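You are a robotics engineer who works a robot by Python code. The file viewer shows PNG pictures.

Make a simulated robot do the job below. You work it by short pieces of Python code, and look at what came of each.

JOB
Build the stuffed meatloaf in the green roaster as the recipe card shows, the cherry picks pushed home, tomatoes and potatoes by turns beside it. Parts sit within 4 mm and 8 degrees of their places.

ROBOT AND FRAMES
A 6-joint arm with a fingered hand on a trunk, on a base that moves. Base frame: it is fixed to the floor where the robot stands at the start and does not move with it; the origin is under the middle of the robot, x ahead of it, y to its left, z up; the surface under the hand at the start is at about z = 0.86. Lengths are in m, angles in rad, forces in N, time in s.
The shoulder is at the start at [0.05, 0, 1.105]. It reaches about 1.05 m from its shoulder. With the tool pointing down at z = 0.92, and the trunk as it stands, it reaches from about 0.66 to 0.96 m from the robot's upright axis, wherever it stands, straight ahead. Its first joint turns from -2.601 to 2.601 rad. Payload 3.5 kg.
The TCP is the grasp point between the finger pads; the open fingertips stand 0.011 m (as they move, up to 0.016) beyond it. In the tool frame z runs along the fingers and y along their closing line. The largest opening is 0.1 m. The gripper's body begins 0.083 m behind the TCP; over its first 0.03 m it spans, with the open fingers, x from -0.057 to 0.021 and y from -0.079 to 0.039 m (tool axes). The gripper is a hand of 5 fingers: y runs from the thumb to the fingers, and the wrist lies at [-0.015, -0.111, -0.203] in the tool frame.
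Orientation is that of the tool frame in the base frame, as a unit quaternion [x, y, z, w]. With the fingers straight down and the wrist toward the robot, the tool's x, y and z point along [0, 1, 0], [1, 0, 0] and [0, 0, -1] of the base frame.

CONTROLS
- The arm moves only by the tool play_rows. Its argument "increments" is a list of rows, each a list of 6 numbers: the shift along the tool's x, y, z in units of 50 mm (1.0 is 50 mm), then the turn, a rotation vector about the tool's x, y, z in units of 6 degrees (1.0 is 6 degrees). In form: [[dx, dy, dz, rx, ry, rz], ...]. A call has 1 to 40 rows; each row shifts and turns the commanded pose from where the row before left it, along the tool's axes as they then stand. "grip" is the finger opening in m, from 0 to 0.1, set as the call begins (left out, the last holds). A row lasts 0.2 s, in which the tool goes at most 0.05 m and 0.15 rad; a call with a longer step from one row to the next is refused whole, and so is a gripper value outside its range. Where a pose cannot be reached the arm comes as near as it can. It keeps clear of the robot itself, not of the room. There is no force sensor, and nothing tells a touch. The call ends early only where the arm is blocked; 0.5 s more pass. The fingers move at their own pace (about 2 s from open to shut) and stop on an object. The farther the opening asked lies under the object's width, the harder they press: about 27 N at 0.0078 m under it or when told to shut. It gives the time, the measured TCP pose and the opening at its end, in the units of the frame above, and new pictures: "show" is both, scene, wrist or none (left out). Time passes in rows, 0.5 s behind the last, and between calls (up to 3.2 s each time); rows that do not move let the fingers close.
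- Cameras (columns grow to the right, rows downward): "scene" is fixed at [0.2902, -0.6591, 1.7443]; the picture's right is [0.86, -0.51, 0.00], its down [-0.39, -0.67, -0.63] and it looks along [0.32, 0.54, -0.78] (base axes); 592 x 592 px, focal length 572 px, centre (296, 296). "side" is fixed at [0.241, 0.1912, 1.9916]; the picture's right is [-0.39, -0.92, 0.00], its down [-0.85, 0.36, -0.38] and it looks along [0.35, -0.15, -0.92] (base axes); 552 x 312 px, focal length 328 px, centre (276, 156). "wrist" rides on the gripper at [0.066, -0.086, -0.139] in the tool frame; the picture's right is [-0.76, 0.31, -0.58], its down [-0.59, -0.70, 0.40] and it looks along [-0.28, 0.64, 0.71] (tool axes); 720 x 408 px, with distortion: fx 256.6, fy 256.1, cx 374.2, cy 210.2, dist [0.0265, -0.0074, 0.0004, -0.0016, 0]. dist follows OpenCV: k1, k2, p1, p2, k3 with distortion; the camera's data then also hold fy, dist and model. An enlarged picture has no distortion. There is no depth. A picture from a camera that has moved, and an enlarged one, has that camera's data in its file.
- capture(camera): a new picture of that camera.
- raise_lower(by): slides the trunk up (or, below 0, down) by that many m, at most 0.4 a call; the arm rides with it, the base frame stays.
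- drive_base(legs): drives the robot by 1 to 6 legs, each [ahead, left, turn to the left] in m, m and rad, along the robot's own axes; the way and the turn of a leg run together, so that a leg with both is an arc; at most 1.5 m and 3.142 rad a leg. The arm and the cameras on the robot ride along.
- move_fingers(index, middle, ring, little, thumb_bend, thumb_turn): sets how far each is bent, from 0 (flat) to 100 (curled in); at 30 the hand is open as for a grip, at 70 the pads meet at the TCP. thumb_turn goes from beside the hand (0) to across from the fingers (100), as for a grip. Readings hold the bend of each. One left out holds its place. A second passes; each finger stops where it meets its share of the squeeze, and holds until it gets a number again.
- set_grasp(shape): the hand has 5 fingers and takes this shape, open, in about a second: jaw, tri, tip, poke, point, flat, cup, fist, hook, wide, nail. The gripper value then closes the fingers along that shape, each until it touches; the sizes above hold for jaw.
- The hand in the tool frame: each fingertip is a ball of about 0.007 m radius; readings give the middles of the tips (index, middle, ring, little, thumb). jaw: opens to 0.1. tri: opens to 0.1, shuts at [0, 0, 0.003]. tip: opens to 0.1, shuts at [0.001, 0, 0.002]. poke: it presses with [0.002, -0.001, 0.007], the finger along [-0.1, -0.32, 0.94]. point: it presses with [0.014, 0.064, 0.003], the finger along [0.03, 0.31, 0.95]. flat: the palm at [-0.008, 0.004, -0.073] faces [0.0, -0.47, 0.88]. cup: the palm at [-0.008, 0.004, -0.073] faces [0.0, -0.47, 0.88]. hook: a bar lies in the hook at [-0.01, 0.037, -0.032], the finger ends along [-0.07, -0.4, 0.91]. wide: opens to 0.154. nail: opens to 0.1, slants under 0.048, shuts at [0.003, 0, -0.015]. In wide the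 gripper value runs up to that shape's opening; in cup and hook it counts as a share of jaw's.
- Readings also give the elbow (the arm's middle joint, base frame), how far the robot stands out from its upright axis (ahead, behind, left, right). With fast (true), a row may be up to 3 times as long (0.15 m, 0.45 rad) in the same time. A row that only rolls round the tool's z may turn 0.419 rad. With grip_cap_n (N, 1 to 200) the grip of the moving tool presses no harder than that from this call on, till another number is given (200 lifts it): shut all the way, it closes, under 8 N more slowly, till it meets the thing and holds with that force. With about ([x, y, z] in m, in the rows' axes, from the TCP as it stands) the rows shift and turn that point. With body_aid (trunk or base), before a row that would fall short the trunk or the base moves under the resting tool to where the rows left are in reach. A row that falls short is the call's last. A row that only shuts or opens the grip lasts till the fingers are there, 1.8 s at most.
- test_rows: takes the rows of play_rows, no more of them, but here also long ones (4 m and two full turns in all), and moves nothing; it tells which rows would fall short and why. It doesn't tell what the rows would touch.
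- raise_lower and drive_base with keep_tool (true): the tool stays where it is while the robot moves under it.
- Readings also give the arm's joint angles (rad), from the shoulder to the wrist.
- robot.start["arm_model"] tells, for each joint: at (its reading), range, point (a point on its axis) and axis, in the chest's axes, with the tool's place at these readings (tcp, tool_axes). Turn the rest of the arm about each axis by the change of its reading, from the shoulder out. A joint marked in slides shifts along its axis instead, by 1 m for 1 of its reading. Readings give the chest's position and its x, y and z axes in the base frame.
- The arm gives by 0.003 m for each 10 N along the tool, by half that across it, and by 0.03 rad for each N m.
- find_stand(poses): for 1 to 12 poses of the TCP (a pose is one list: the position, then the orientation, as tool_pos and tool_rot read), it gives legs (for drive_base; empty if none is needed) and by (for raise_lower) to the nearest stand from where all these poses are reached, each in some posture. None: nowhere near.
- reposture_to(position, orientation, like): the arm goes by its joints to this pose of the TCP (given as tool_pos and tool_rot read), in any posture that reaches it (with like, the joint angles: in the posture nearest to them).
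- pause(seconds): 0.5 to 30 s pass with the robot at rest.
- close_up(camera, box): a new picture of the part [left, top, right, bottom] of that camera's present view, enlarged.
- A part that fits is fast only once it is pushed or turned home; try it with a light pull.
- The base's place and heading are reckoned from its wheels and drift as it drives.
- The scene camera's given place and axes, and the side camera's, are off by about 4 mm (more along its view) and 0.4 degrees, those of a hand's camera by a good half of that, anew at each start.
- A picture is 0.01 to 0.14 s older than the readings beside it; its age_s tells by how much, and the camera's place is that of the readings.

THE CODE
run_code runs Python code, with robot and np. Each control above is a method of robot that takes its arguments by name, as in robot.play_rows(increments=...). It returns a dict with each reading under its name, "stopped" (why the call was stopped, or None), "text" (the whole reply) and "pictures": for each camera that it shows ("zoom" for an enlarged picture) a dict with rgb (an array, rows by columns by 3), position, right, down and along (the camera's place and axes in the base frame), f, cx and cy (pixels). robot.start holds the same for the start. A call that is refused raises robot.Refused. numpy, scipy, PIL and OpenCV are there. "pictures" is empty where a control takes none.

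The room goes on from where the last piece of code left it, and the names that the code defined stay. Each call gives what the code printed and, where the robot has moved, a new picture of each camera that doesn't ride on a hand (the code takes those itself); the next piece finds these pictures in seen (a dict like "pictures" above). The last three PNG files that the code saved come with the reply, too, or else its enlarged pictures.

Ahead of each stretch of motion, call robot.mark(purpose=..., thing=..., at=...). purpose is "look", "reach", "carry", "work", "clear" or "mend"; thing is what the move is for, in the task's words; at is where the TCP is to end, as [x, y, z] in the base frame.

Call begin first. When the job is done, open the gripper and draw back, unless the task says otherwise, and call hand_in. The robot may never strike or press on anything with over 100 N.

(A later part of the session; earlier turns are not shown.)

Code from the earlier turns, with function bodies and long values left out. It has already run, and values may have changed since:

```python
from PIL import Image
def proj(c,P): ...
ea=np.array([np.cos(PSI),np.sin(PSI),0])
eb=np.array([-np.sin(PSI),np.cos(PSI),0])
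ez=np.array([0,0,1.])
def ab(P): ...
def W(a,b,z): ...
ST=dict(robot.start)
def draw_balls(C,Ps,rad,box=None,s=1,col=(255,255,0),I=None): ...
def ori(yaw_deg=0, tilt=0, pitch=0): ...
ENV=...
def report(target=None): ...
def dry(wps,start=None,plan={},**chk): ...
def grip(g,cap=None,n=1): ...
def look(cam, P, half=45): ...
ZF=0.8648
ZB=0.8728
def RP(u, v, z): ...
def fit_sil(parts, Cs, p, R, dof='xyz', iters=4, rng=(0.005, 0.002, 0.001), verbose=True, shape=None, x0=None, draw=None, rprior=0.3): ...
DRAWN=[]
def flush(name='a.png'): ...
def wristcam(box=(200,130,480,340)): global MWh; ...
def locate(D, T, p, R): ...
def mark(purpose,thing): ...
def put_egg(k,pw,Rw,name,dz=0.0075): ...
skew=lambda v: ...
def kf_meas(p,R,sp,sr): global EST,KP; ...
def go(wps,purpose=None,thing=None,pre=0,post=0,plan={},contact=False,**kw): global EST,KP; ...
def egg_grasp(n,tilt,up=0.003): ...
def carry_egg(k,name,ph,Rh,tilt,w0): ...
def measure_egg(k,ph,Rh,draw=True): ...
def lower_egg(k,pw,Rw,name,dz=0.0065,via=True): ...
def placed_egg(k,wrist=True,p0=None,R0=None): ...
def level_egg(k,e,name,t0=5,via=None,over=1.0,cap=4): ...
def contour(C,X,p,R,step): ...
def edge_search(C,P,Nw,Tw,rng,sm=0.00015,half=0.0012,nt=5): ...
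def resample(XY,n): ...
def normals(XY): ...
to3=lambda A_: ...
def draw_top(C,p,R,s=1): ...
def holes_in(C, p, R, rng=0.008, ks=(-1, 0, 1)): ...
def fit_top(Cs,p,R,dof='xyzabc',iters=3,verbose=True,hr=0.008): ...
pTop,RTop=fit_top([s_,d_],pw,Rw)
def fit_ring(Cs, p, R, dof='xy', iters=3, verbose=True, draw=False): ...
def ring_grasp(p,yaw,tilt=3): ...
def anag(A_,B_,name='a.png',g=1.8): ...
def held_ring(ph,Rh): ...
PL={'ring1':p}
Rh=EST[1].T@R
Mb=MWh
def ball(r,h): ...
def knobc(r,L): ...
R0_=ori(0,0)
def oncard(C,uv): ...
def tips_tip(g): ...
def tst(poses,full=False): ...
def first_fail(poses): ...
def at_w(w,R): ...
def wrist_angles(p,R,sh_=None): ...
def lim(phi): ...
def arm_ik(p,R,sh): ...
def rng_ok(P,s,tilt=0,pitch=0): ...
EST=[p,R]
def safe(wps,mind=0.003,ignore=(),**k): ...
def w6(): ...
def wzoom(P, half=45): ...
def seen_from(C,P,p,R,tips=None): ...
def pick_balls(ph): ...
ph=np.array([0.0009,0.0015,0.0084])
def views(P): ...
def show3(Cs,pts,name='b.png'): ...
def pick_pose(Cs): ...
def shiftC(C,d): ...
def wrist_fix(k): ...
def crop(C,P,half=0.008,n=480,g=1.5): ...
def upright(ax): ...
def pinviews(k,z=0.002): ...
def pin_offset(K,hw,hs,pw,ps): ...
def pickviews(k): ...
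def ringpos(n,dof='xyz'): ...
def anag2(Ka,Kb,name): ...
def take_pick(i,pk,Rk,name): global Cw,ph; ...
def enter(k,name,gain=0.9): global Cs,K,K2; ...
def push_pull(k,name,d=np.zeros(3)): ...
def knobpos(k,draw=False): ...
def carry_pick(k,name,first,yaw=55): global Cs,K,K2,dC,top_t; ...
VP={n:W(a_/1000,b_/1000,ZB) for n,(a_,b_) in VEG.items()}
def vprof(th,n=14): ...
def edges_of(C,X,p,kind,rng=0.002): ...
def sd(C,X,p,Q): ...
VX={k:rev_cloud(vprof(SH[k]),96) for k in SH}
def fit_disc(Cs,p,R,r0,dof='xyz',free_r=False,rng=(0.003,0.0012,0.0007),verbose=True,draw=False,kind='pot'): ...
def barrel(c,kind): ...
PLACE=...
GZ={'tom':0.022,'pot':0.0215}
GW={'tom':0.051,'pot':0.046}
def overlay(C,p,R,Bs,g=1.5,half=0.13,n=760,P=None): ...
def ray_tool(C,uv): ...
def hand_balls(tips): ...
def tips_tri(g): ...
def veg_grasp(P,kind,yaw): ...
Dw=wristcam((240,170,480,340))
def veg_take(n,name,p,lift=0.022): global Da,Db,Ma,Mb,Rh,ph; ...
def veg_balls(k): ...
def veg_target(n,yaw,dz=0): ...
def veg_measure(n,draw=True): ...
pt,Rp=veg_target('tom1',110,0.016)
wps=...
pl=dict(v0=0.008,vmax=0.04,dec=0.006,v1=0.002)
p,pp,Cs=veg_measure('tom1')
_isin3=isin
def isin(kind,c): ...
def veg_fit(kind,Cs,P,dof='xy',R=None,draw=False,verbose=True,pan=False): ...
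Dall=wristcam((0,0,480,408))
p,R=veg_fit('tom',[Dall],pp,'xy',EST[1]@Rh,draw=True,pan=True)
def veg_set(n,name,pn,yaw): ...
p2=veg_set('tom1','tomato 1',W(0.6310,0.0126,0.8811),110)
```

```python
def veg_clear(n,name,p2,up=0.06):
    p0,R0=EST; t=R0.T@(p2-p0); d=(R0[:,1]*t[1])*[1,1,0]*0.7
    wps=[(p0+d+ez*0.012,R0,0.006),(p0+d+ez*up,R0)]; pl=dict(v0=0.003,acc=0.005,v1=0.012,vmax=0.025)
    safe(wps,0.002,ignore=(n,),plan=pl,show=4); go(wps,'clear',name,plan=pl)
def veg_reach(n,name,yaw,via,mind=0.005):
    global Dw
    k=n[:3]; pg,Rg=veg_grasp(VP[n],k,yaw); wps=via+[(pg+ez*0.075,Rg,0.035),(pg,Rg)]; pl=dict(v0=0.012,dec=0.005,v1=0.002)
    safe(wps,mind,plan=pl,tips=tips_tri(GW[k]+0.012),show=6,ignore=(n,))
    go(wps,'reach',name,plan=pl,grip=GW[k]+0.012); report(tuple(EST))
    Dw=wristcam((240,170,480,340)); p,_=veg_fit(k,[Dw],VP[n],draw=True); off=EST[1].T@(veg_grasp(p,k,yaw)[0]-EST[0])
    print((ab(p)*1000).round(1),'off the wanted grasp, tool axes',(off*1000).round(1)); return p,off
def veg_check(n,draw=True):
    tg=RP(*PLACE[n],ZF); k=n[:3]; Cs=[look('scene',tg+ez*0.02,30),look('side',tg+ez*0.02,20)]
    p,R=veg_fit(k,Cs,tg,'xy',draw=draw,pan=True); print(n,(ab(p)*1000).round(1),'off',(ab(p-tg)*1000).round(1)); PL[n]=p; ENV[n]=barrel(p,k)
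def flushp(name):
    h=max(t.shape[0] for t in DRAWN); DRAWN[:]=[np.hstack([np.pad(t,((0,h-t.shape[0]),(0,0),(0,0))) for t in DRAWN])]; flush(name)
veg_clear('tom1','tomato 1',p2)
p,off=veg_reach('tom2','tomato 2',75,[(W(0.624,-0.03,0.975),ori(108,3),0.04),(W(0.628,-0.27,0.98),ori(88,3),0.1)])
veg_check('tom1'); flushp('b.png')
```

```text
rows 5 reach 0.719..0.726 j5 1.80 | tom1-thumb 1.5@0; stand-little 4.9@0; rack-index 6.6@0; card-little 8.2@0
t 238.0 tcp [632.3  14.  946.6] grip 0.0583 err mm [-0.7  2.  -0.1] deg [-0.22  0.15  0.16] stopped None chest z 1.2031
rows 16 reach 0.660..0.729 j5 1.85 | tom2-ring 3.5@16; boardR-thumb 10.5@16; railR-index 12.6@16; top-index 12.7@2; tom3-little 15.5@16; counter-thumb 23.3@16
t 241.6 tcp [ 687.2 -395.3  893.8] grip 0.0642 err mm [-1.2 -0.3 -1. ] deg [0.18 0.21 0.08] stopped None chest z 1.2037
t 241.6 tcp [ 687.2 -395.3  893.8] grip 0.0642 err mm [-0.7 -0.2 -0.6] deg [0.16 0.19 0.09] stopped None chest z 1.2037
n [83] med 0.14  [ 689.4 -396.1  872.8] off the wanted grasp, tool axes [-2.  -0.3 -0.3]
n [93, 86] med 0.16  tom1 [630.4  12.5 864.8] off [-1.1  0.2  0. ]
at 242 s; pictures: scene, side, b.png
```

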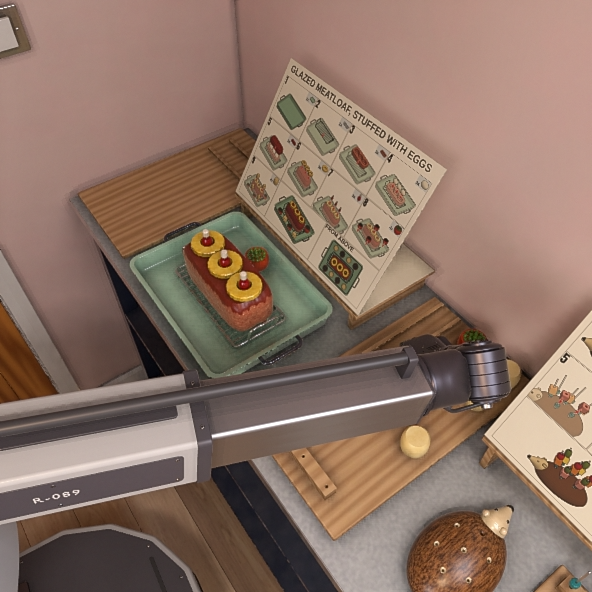

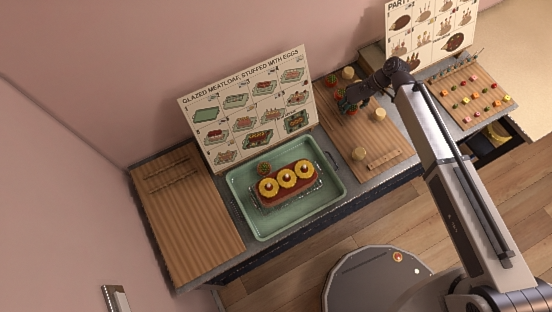

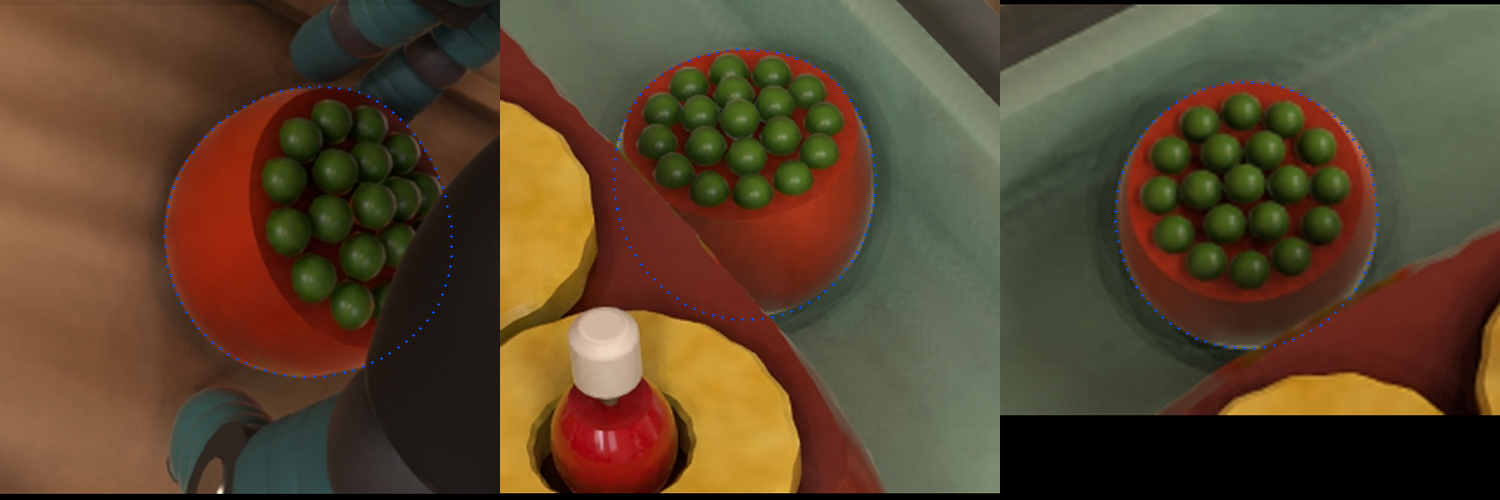

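```python
def veg_grasp(P,kind,yaw):
    R=ori(yaw,3); return P*[1,1,0]+ez*(ZB+GZ[kind])+R[:,1]*0.0005-R[:,0]*0.001,R
def veg_centre(n,name,p,yaw):
    k=n[:3]; p0,R0=EST; d=veg_grasp(p,k,yaw)[0]-p0; t=R0.T@d
    if abs(t[0])>0.0015 or abs(t[1])>0.0025:
        go([(p0+d*0.85,R0)],'reach',name,grip=GW[k]+0.006)
        p,_=veg_fit(k,[wristcam((240,170,480,340))],p); print('now off',(EST[1].T@(veg_grasp(p,k,yaw)[0]-EST[0])*1000).round(1))
    return p
p=veg_centre('tom2','tomato 2',p,75)
veg_take('tom2','tomato 2',p)
```

```text
t 242.4 tcp [ 690.5 -395.9  894.1] grip 0.0567 err mm [ 0.3 -0.1 -0.7] deg [0.16 0.19 0.09] stopped None chest z 1.2037
n [74] med 0.17  now off [ 0.7 -0.8 -0.3]
t 243.7 tcp [ 690.5 -395.8  894.1] grip 0.0415 err mm [ 0.3  0.  -0.5] deg [0.15 0.18 0.09] stopped None chest z 1.2037
  tips [[8.7, 28.9, 3.6], [-7.8, 27.5, 3.8], [-23.9, -18.4, -45.9], [-32.1, -17.6, -55.9], [0.3, -31.2, 3.1]] [53.0, 54.0, 97.0, 100.0, 52.0, 100.0]
n [52] med 0.12  foot in tool [ 2.8 -2.6 21.7]
t 245.0 tcp [ 690.8 -395.9  915.5] grip 0.0434 err mm [ 0.5 -0.1 -1.1] deg [0.15 0.18 0.09] stopped None chest z 1.2037
[[8.7, 28.9, 3.6], [-9.7, 27.0, 4.3], [-22.7, -19.3, -53.8], [-32.1, -16.6, -61.6], [-0.3, -32.1, 2.3]]
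n [59] med 0.17  foot in tool [ 3.  -2.9 21.6]
at 245 s; pictures: scene, side, a.png
```

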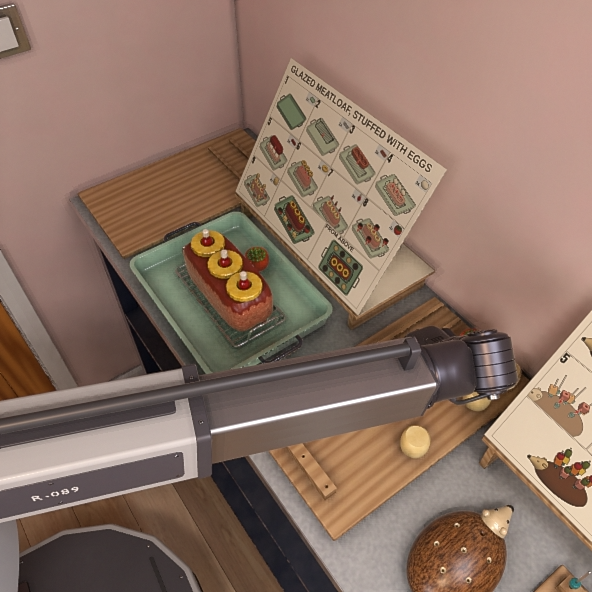

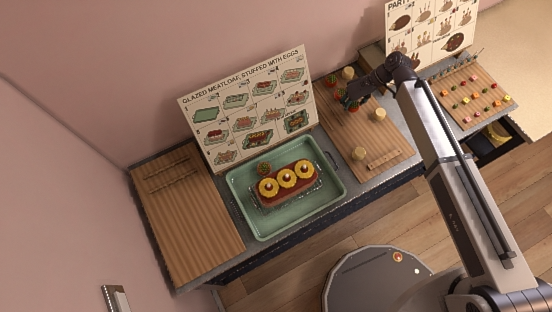

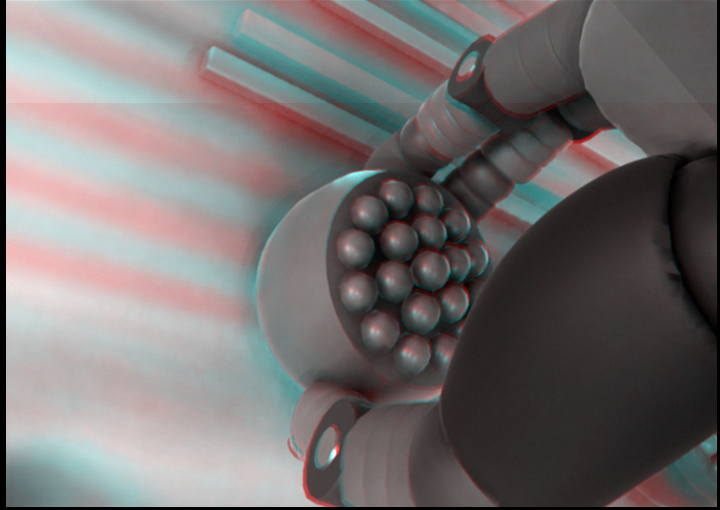

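```python
def veg_carry(n,name,yaw,via,mind=0.003,hover=0.016):
    global Dall
    k=n[:3]; pf,Rp=veg_target(n,yaw,0); pt=pf+ez*hover
    print('final:',end=' '); lst,*_=dry([(pf,Rp)],start=(pt,Rp),tips=tips_tri(GW[k]+0.007),show=5); assert lst[0][1][0]>0.002
    wps=via+[(pt+ez*0.062,Rp,0.035),(pt,Rp)]; pl=dict(v0=0.008,vmax=0.04,dec=0.006,v1=0.002)
    safe(wps,mind,plan=pl,extra=veg_balls(k),show=7)
    go(wps,'carry',name,plan=pl); report(tuple(EST))
    Db=wristcam((240,170,480,340)); anag(Mb,MWh,'a.png')
    return veg_hover(n)
def veg_hover(n):
    k=n[:3]; pp=EST[0]+EST[1]@ph; RR=EST[1]@Rh; Dall=wristcam((0,0,480,408)); out=[]
    for m in ('ring1','ring2','ring3'):
        u,v=proj(Dall,PL[m])[0]
        if 100<u<Dall['rgb'].shape[1]-50 and 50<v<Dall['rgb'].shape[0] and (PL[m]-Dall['position'])@Dall['along']>0.03:
            p,_=fit_ring([Dall],PL[m],RTop,'xyz'); out.append(p-PL[m]); print(m,(ab(p-PL[m])*1000).round(2))
    d=-np.mean(out,0) if out else np.zeros(3)
    pw,_=veg_fit(k,[Dall],pp,'xy',RR,draw=True,pan=True); print('wrist',(ab(pw)*1000).round(1),'with the rings',(ab(pw+d)*1000).round(1))
    Cs=[look('scene',pp+ez*0.02,30),look('side',pp+ez*0.02,20)]
    pf,_=veg_fit(k,Cs,pp+d,'xy',RR,draw=True,pan=True); print('fixed cameras',(ab(pf)*1000).round(1),'place',(ab(RP(*PLACE[n],ZF))*1000).round(1))
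    flushp('b.png'); return pw+d,pf
pw,pf=veg_carry('tom2','tomato 2',112,[(W(0.675,-0.385,0.965),ori(78,3),0.04),(W(0.622,-0.28,0.975),ori(98,3),0.06)])
```

```text
final: rows 2 reach 0.706..0.708 j5 1.70 | stand-little 5.2@2; rack-index 5.4@2; pan far-thumb 7.3@2; card-little 8.5@2; top-index 8.9@0
rows 13 reach 0.677..0.729 j5 1.84 | pan far-held 6.8@13; top-index 10.0@11; bottom-index 14.5@13; stand-little 14.6@13; rack-held 15.4@13; card-little 15.9@13; pan floor-held 16.0@13
t 248.1 tcp [ 631.4 -131.8  901.5] grip 0.0441 err mm [-1.1  1.3 -1.1] deg [0.18 0.19 0.16] stopped None chest z 1.2032
t 248.1 tcp [ 631.4 -131.8  901.5] grip 0.0441 err mm [-0.8  0.9 -0.8] deg [0.19 0.18 0.15] stopped None chest z 1.2032
n [48] med 0.12 ring1 [-0.48 14.1  -2.85]
n [47] med 0.14 ring2 [ 1.44  4.34 -0.62]
n [57] med 0.17 ring3 [ 2.02 -0.61  0.94]
n [74] med 0.07  wrist [ 631.9 -136.2  880.5] with the rings [ 630.9 -142.2  881.4]
n [25, 39] med 0.13  fixed cameras [ 629.7 -135.7  881.4] place [ 631.9 -136.5  864.8]
at 248 s; pictures: scene, side, a.png, b.png
```

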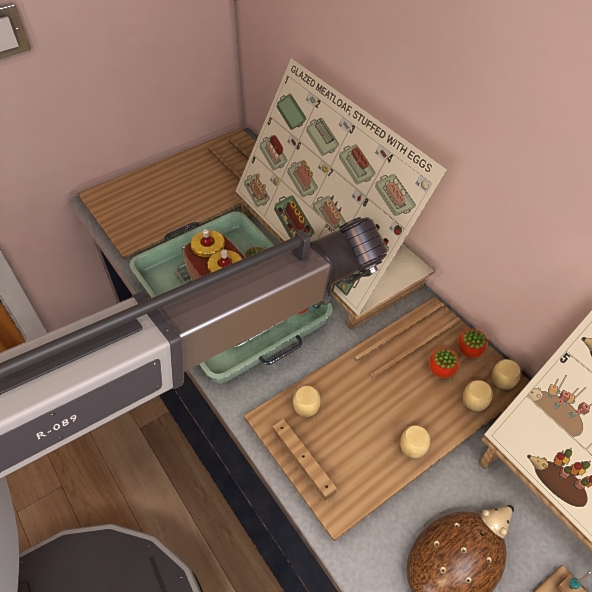

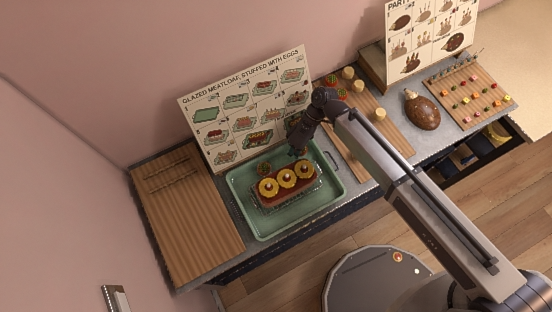

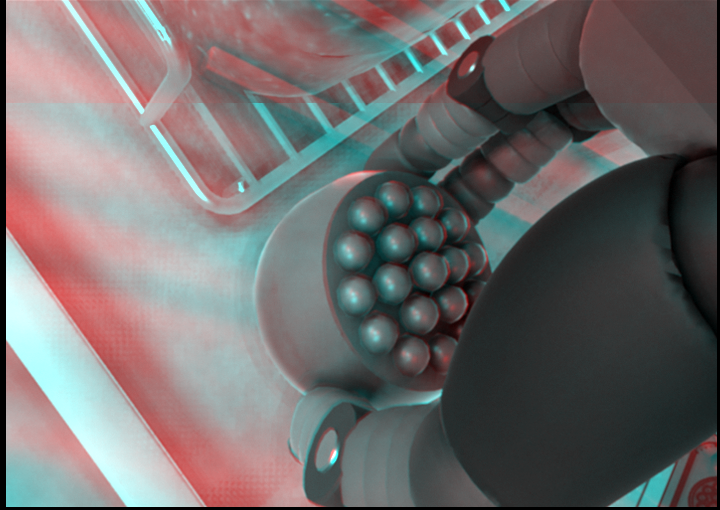

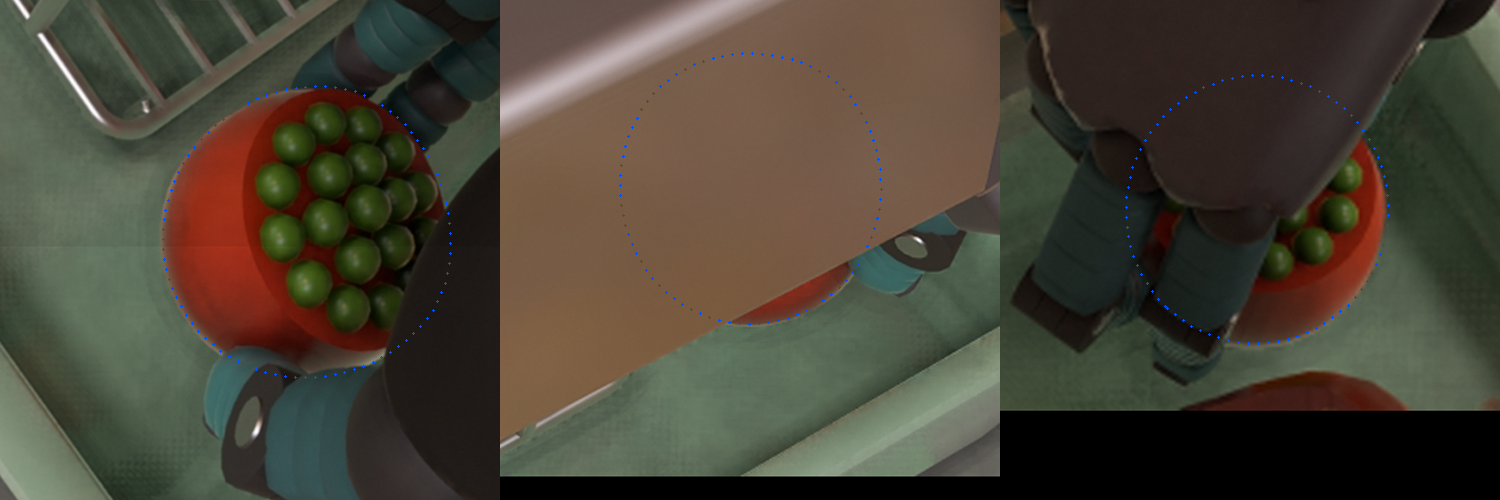

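```python
def veg_hover(n):
    k=n[:3]; pp=EST[0]+EST[1]@ph; RR=EST[1]@Rh; Dall=wristcam((0,0,480,408)); cand=[]
    for m in ('ring1','ring2','ring3'):
        u,v=proj(Dall,PL[m])[0]
        if 100<u<Dall['rgb'].shape[1]-50 and 50<v<Dall['rgb'].shape[0] and (PL[m]-Dall['position'])@Dall['along']>0.03: cand.append((np.linalg.norm(PL[m]-Dall['position']),m))
    d=np.zeros(3)
    if cand and min(cand)[0]<0.19:
        m=min(cand)[1]; p,_=fit_ring([Dall],PL[m],RTop,'xyz'); d=PL[m]-p; print(m,(ab(p-PL[m])*1000).round(2))
    pw,_=veg_fit(k,[Dall],pp,'xy',RR,draw=True,pan=True); print('wrist',(ab(pw)*1000).round(1),'with the ring',(ab(pw+d)*1000).round(1))
    Cs=[look('scene',pp+ez*0.02,30),look('side',pp+ez*0.02,20)]
    pf,_=veg_fit(k,Cs,pp+d,'xy',RR,draw=True,pan=True); print('fixed cameras',(ab(pf)*1000).round(1),'place',(ab(RP(*PLACE[n],ZF))*1000).round(1))
    flushp('b.png'); return pw+d,pf
p2=veg_set('tom2','tomato 2',W(0.6298,-0.1357,0.8803),112)
```

```text
rows 4 reach 0.706..0.710 j5 1.70 | stand-little 3.8@4; pan far-thumb 5.8@4; rack-index 6.8@4; card-little 7.1@4; top-index 8.6@0
t 249.4 tcp [ 634.1 -132.6  885.8] grip 0.0425 err mm [ 0.1  0.8 -0.8] deg [0.07 0.17 0.15] stopped None chest z 1.2033
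t 250.9 tcp [ 634.2 -132.5  885.5] grip 0.0585 err mm [ 0.2  0.8 -1.1] deg [0.07 0.17 0.15] stopped None chest z 1.2032
  tips [[9.4, 35.8, 3.9], [-8.5, 35.1, 2.2], [-23.4, -16.9, -42.3], [-32.4, -15.9, -50.4], [0.3, -37.6, 2.9]] [46.0, 48.0, 94.0, 97.0, 47.0, 100.0]
n [28, 34] med 0.18  fixed cameras [ 631.7 -136.3  864.8] place [ 631.9 -136.5  864.8]
n [88] med 0.12  wrist [ 632.9 -136.9  864.8] in tool [ 3.5 -2.9 21.6]
at 251 s; pictures: scene, side, a.png, b.png
```

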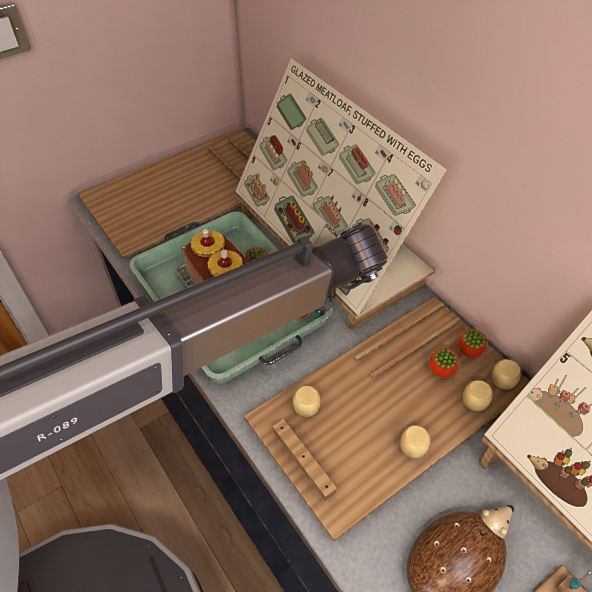

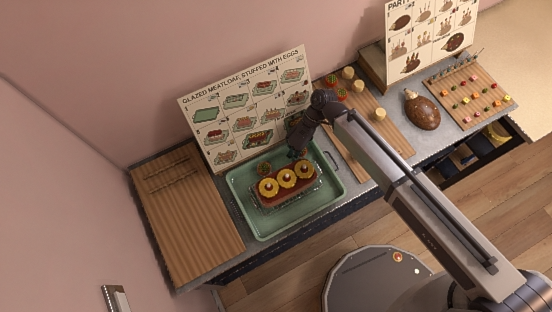

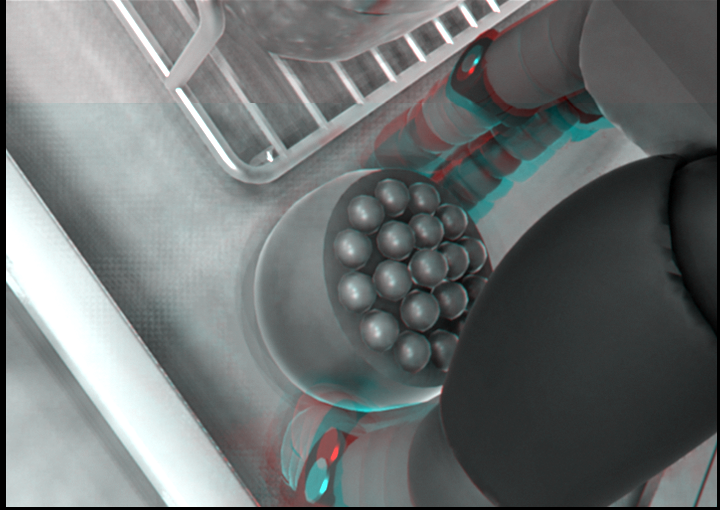

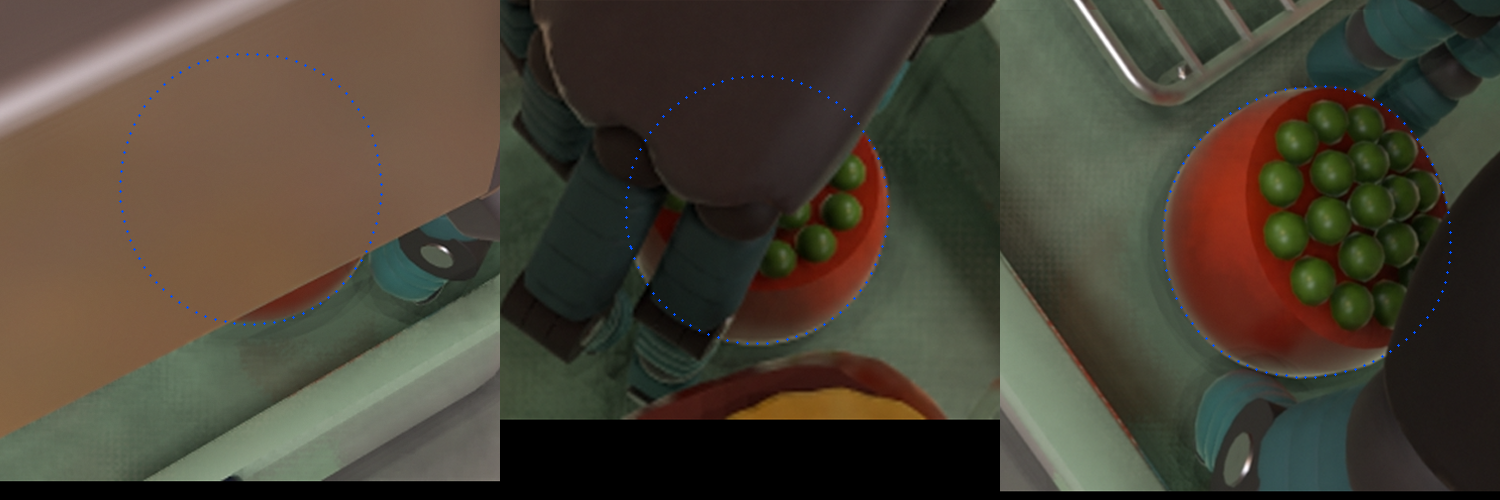

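```python
veg_clear('tom2','tomato 2',p2)
pg,Rg=veg_grasp(VP['tom3'],'tom',-66)
via=[(W(0.625,-0.19,0.985),ori(95,3),0.04),(W(0.635,-0.33,0.99),ori(35,3),0.08),(W(0.70,-0.41,0.985),ori(-30,3),0.06)]
dry(via+[(pg+ez*0.075-eb*0.004,Rg,0.035),(pg,Rg)],plan=dict(v0=0.012,dec=0.005,v1=0.002),tips=tips_tri(0.063),show=8);
```

```text
rows 5 reach 0.703..0.710 j5 1.78 | tom2-thumb 1.4@0; stand-little 3.8@0; pan far-thumb 5.4@0; rack-index 6.2@0
t 252.9 tcp [ 633.6 -135.7  945.3] grip 0.0585 err mm [-1.2 -0.5 -1.3] deg [0.07 0.17 0.15] stopped None chest z 1.2032
rows 29 reach 0.581..0.738 j5 1.87 | tom3-ring 3.8@29; pot3-middle 7.6@29; boardR-thumb 10.5@29; top-index 14.6@0; railR-thumb 15.4@29; card-camera 16.9@25; counter-thumb 23.3@29; tom4-index 26.0@29
at 253 s; pictures: scene, side
```

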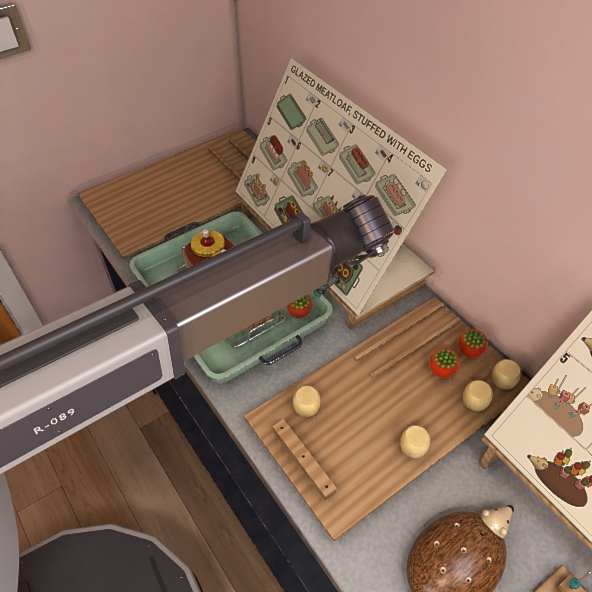

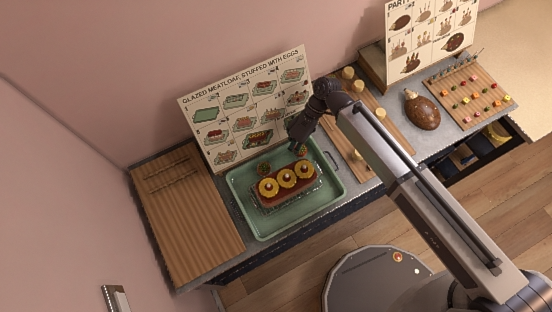

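```python
p,off=veg_reach('tom3','tomato 3',-66,via)
veg_check('tom2'); flushp('b.png')
```

```text
rows 29 reach 0.581..0.738 j5 1.87 | tom3-ring 3.8@29; pot3-middle 7.6@29; boardR-thumb 10.5@29; card-camera 14.4@25; top-index 14.6@0; railR-thumb 15.4@29
t 258.9 tcp [ 758.6 -396.3  895.5] grip 0.0631 err mm [-0.7 -0.4  0.6] deg [0.06 0.09 0.15] stopped None chest z 1.2032
t 258.9 tcp [ 758.6 -396.3  895.5] grip 0.0631 err mm [-0.5 -0.3  0.5] deg [0.06 0.09 0.16] stopped None chest z 1.2032
n [73] med 0.17  [ 760.6 -392.4  872.8] off the wanted grasp, tool axes [ 1.9 -2.2  0.1]
n [1, 19] med 0.05  tom2 [ 631.7 -136.4  864.8] off [-0.2  0.1  0. ]
at 259 s; pictures: scene, side, b.png
```

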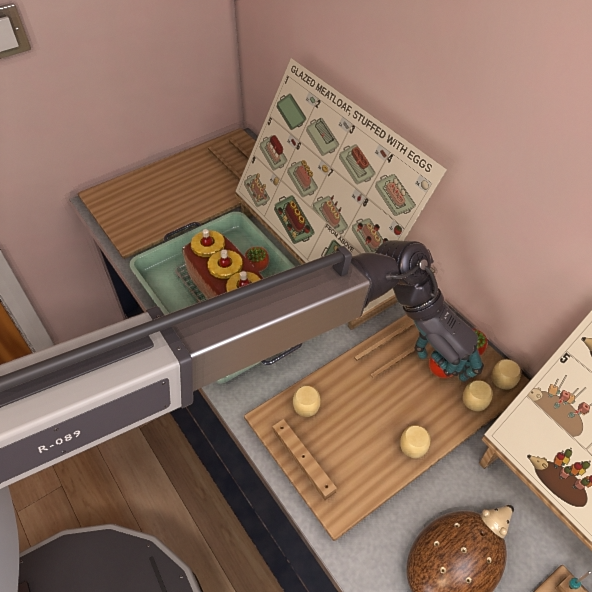

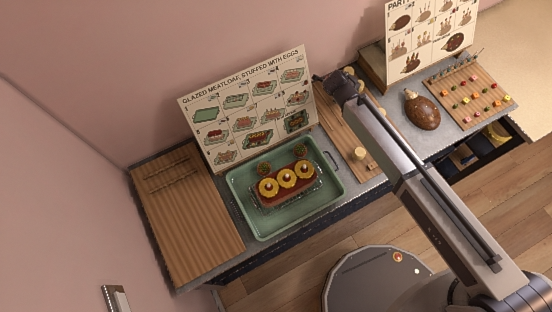

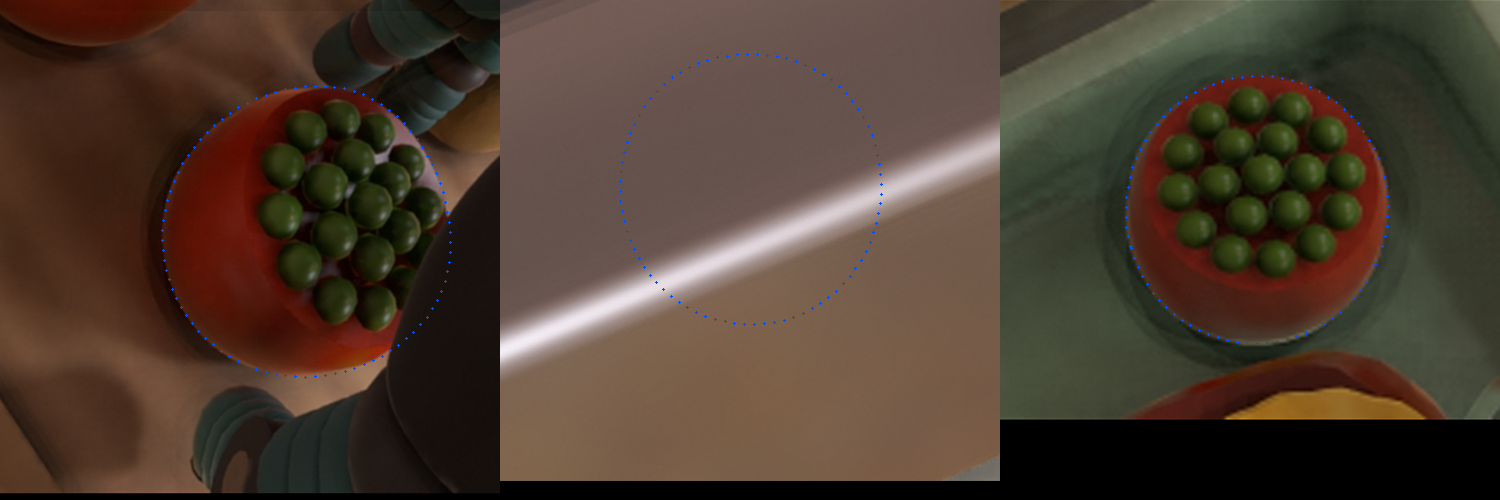

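```python
Dall=wristcam((100,0,500,408))
def cam_shift(D,items):
    # items: (kind, known foot); gives the shift of the hand camera that best explains their pictures
    A=np.zeros((3,3)); b=np.zeros(3)
    for k,P in items:
        q,_=veg_fit(k,[D],P,'xy'); c=ez*(0.02 if k=='tom' else 0.0376); d=(q+c-D['position']); d/=np.linalg.norm(d); M=np.eye(3)-np.outer(d,d); A+=M; b+=M@(P-q); print((ab(q-P)*1000).round(1))
    return np.linalg.solve(A+np.eye(3)*1e-3,b)
d=cam_shift(Dall,[('tom',VP['tom3']),('tom',VP['tom4'])]); print('hand is off by',(ab(d)*1000).round(1))
q,_=veg_fit('tom',[Dall],p,'xyz'); print((ab(q-VP['tom3'])*1000).round(1))
Cz=look('scene',VP['tom3']+ez*0.03,30); I=draw_balls(Cz,EST[0]+np.array(ST['fingertips'])@EST[1].T,0.007,s=1.5); I.save('a.png')
Image.fromarray(np.clip(Dall['rgb']*1.6,0,255).astype(np.uint8)).save('b.png')
```

```text
n [74] med 0.23  [0.5 2.7 0. ]
n [110] med 0.21  [0.5 2.6 0. ]
hand is off by [-0.5 -2.6  0. ]
n [79] med 0.16  [ 0.3  1.3 -2.5]
at 259 s; pictures: a.png, b.png
```

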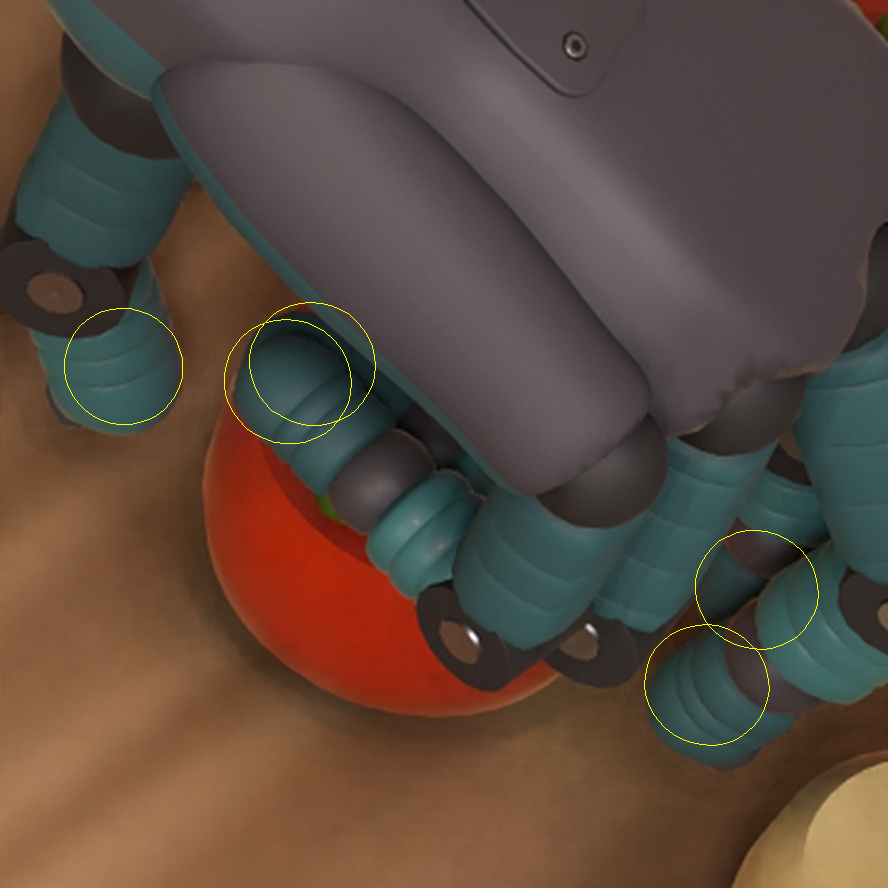

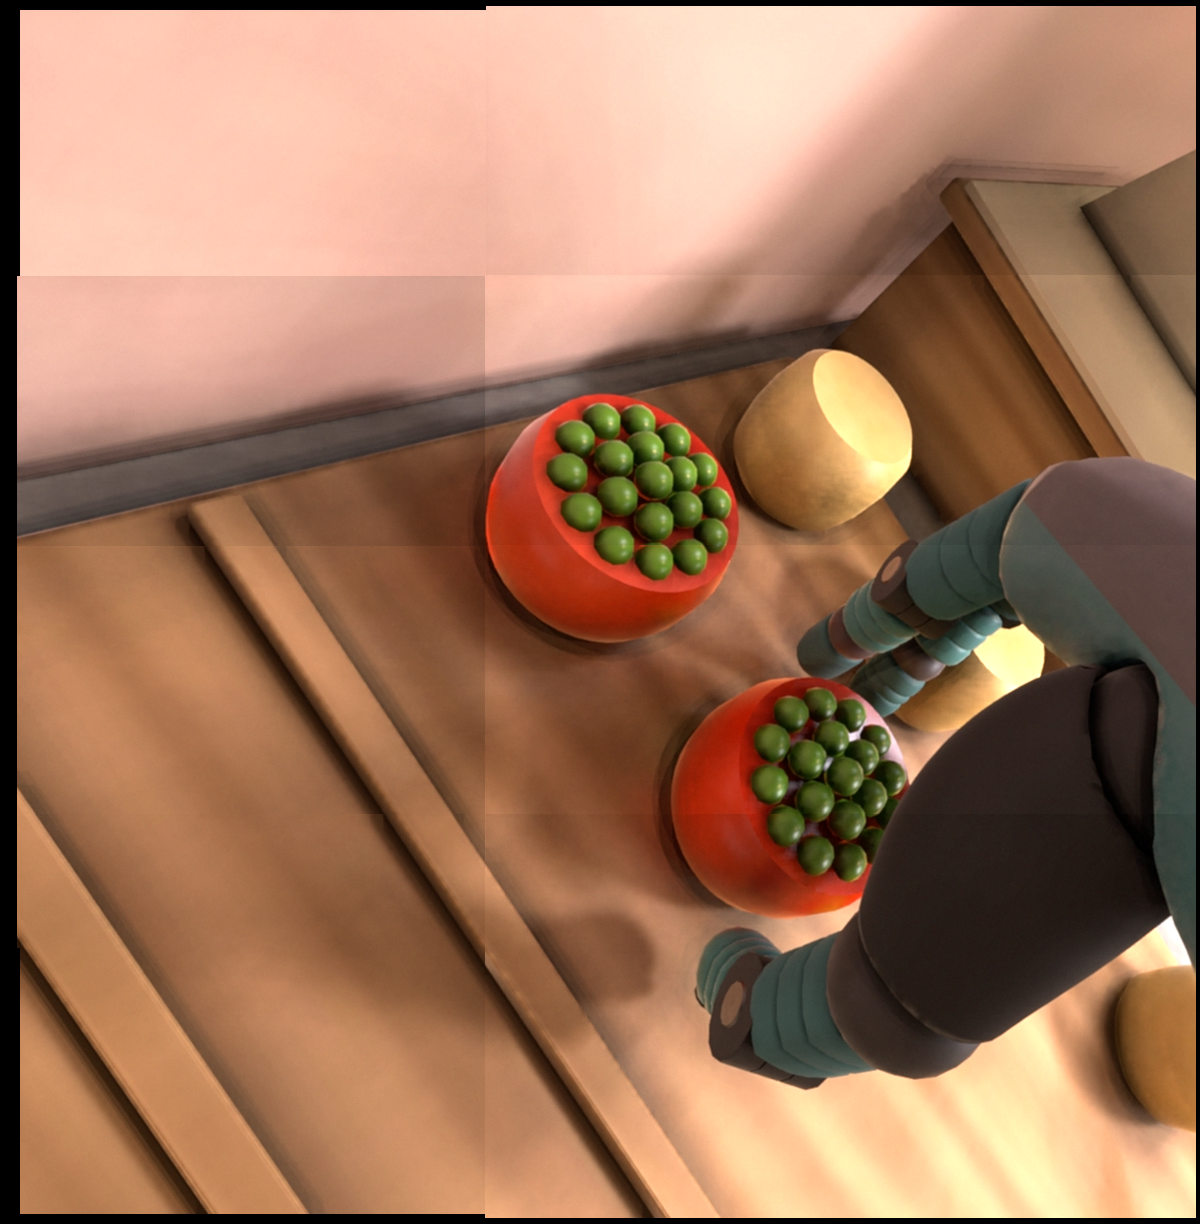

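```python
veg_take('tom3','tomato 3',p)
pf,Rp=veg_target('tom3',-70,0); pt=pf+ez*0.016
via=[(W(0.745,-0.40,0.965),ori(-66,3),0.03),(W(0.58,-0.385,1.0),ori(-66,3),0.09),(W(0.46,-0.13,1.0),ori(-72,3),0.08),(W(0.447,0.07,0.985),ori(-70,3),0.04)]
dry(via+[(pt+ez*0.062,Rp,0.035),(pt,Rp)],plan=dict(v0=0.008,vmax=0.04,dec=0.006,v1=0.002),extra=veg_balls('tom'),show=9);
```

```text
t 260.2 tcp [ 758.6 -396.5  896. ] grip 0.0434 err mm [-0.5 -0.5  1. ] deg [ 0.12 -0.25  0.16] stopped None chest z 1.2032
  tips [[8.6, 28.5, 3.6], [-8.8, 26.1, 2.6], [-23.0, -18.6, -46.4], [-30.8, -17.0, -54.4], [0.8, -32.0, 3.0]] [53.0, 55.0, 97.0, 100.0, 52.0, 100.0]
n [60] med 0.10  foot in tool [ 4.7 -3.3 22. ]
t 261.5 tcp [ 760.  -396.7  917.1] grip 0.0416 err mm [ 0.9 -0.7  0.1] deg [ 0.12 -0.25  0.16] stopped None chest z 1.2032
[[8.2, 28.4, 4.1], [-8.1, 26.4, 3.8], [-23.3, -20.4, -54.9], [-32.2, -17.0, -61.7], [-0.1, -31.7, 2.4]]
n [57] med 0.17  foot in tool [ 4.3 -3.9 22. ]
rows 23 reach 0.503..0.735 j5 1.85 | pan near-held 7.4@23; top-index 13.6@21; rack-held 14.8@23; card-camera 15.7@1; pan floor-held 16.0@23; pan left-thumb 18.5@23; bottom-index 18.7@23; counter-held 20.8@23; boardR-held 22.0@0
at 262 s; pictures: scene, side, a.png
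```

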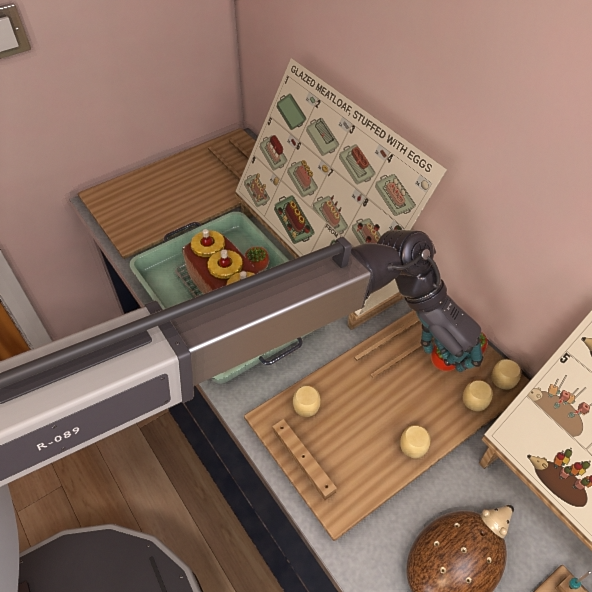

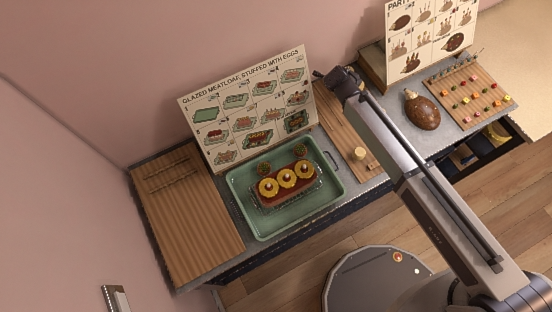

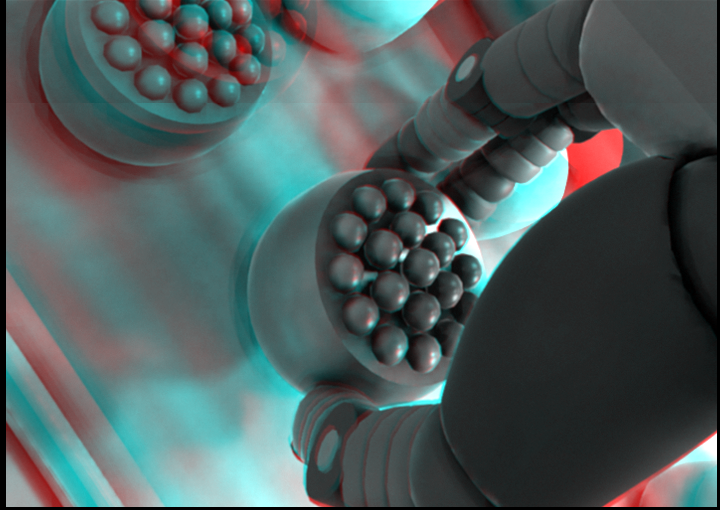

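```python
via=[(W(0.745,-0.40,0.965),ori(-66,3),0.03),(W(0.58,-0.385,1.0),ori(-66,3),0.09),(W(0.46,-0.13,1.0),ori(-72,3),0.08),(W(0.446,0.06,0.985),ori(-72,3),0.04)]
pw,pf=veg_carry('tom3','tomato 3',-72,via)
```

```text
final: rows 2 reach 0.633..0.636 j5 1.77 | rack-index 8.1@2; pan near-ring 9.1@2; pan left-thumb 9.5@2; pan floor-thumb 10.7@2; top-index 13.6@0
rows 23 reach 0.503..0.735 j5 1.87 | pan near-held 7.4@23; rack-held 14.8@23; top-index 15.0@21; card-camera 15.7@1; pan floor-held 16.0@23; pan left-thumb 18.1@23; bottom-held 19.8@21
t 266.8 tcp [445.7  82.2 903.6] grip 0.0440 err mm [0.2 0.8 0.6] deg [0.14 0.06 0.03] stopped None chest z 1.203
t 266.8 tcp [445.7  82.2 903.6] grip 0.0440 err mm [0.1 0.5 0.3] deg [0.13 0.05 0.04] stopped None chest z 1.203
n [62] med 0.14 ring1 [ 0.07  1.93 -0.48]
n [93] med 0.15  wrist [448.3  86.7 881.1] with the ring [448.3  84.7 881.6]
n [28, 14] med 0.24  fixed cameras [448.5  84.3 881.6] place [447.3  86.1 864.8]
at 267 s; pictures: scene, side, a.png, b.png
```

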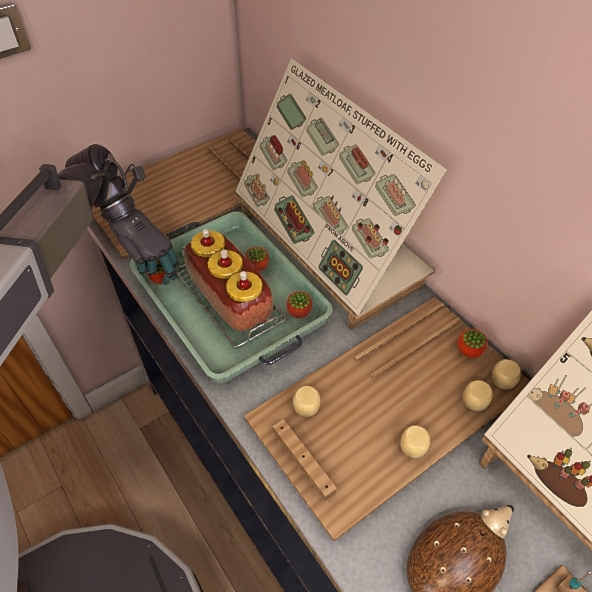

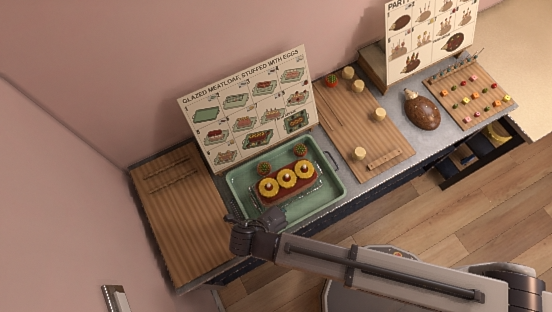

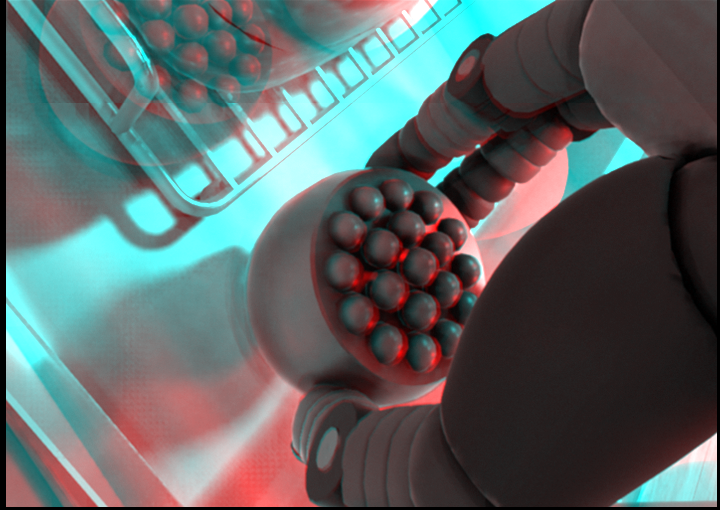

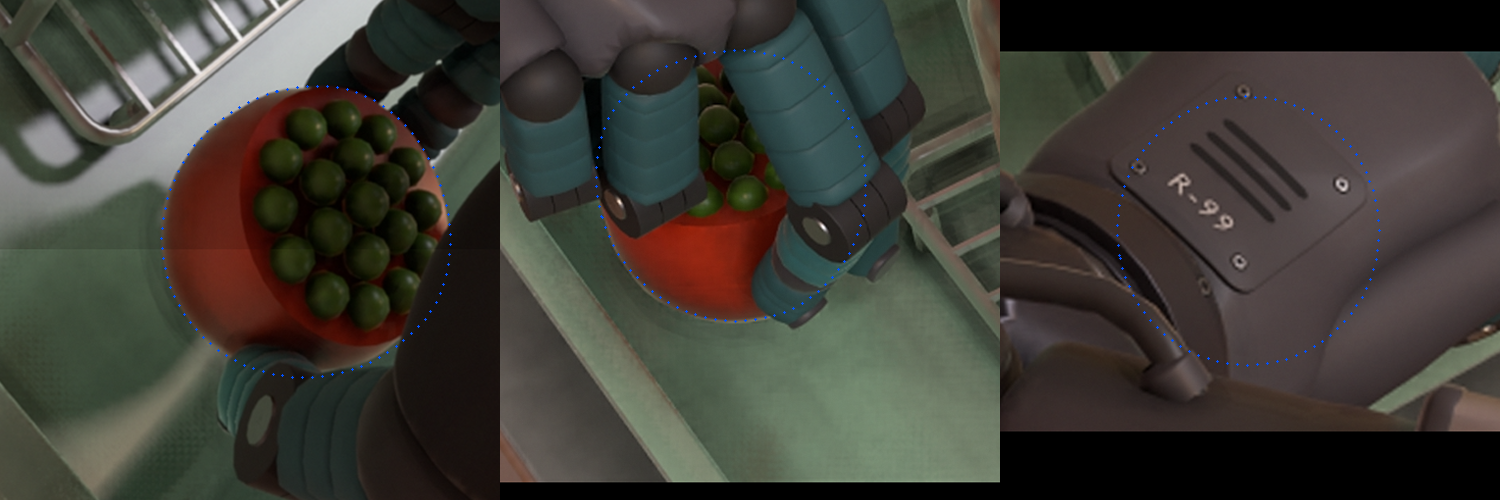

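```python
p2=veg_set('tom3','tomato 3',(pw+pf)/2-ez*0.0002,-72)
```

```text
rows 4 reach 0.634..0.637 j5 1.77 | pan left-thumb 7.8@4; pan near-ring 8.4@4; rack-index 8.7@4; pan floor-thumb 10.3@4; top-index 13.5@0
t 267.9 tcp [445.2  83.  886.9] grip 0.0440 err mm [ 0.5 -0.1  0.3] deg [0.13 0.05 0.04] stopped None chest z 1.2031
t 269.4 tcp [445.2  82.2 887.7] grip 0.0575 err mm [ 0.5 -0.9  1.1] deg [0.13 0.05 0.04] stopped None chest z 1.203
  tips [[9.3, 34.8, 3.1], [-9.2, 34.6, 3.5], [-23.3, -17.2, -45.1], [-32.3, -15.8, -51.5], [0.2, -36.3, 2.7]] [47.0, 48.0, 96.0, 98.0, 46.0, 100.0]
n [12, 14] med 0.24  fixed cameras [447.4  86.1 864.8] place [447.3  86.1 864.8]
n [51] med 0.09  wrist [447.9  87.8 864.8] in tool [ 5.6 -3.5 21.5]
at 269 s; pictures: scene, side, a.png, b.png
```

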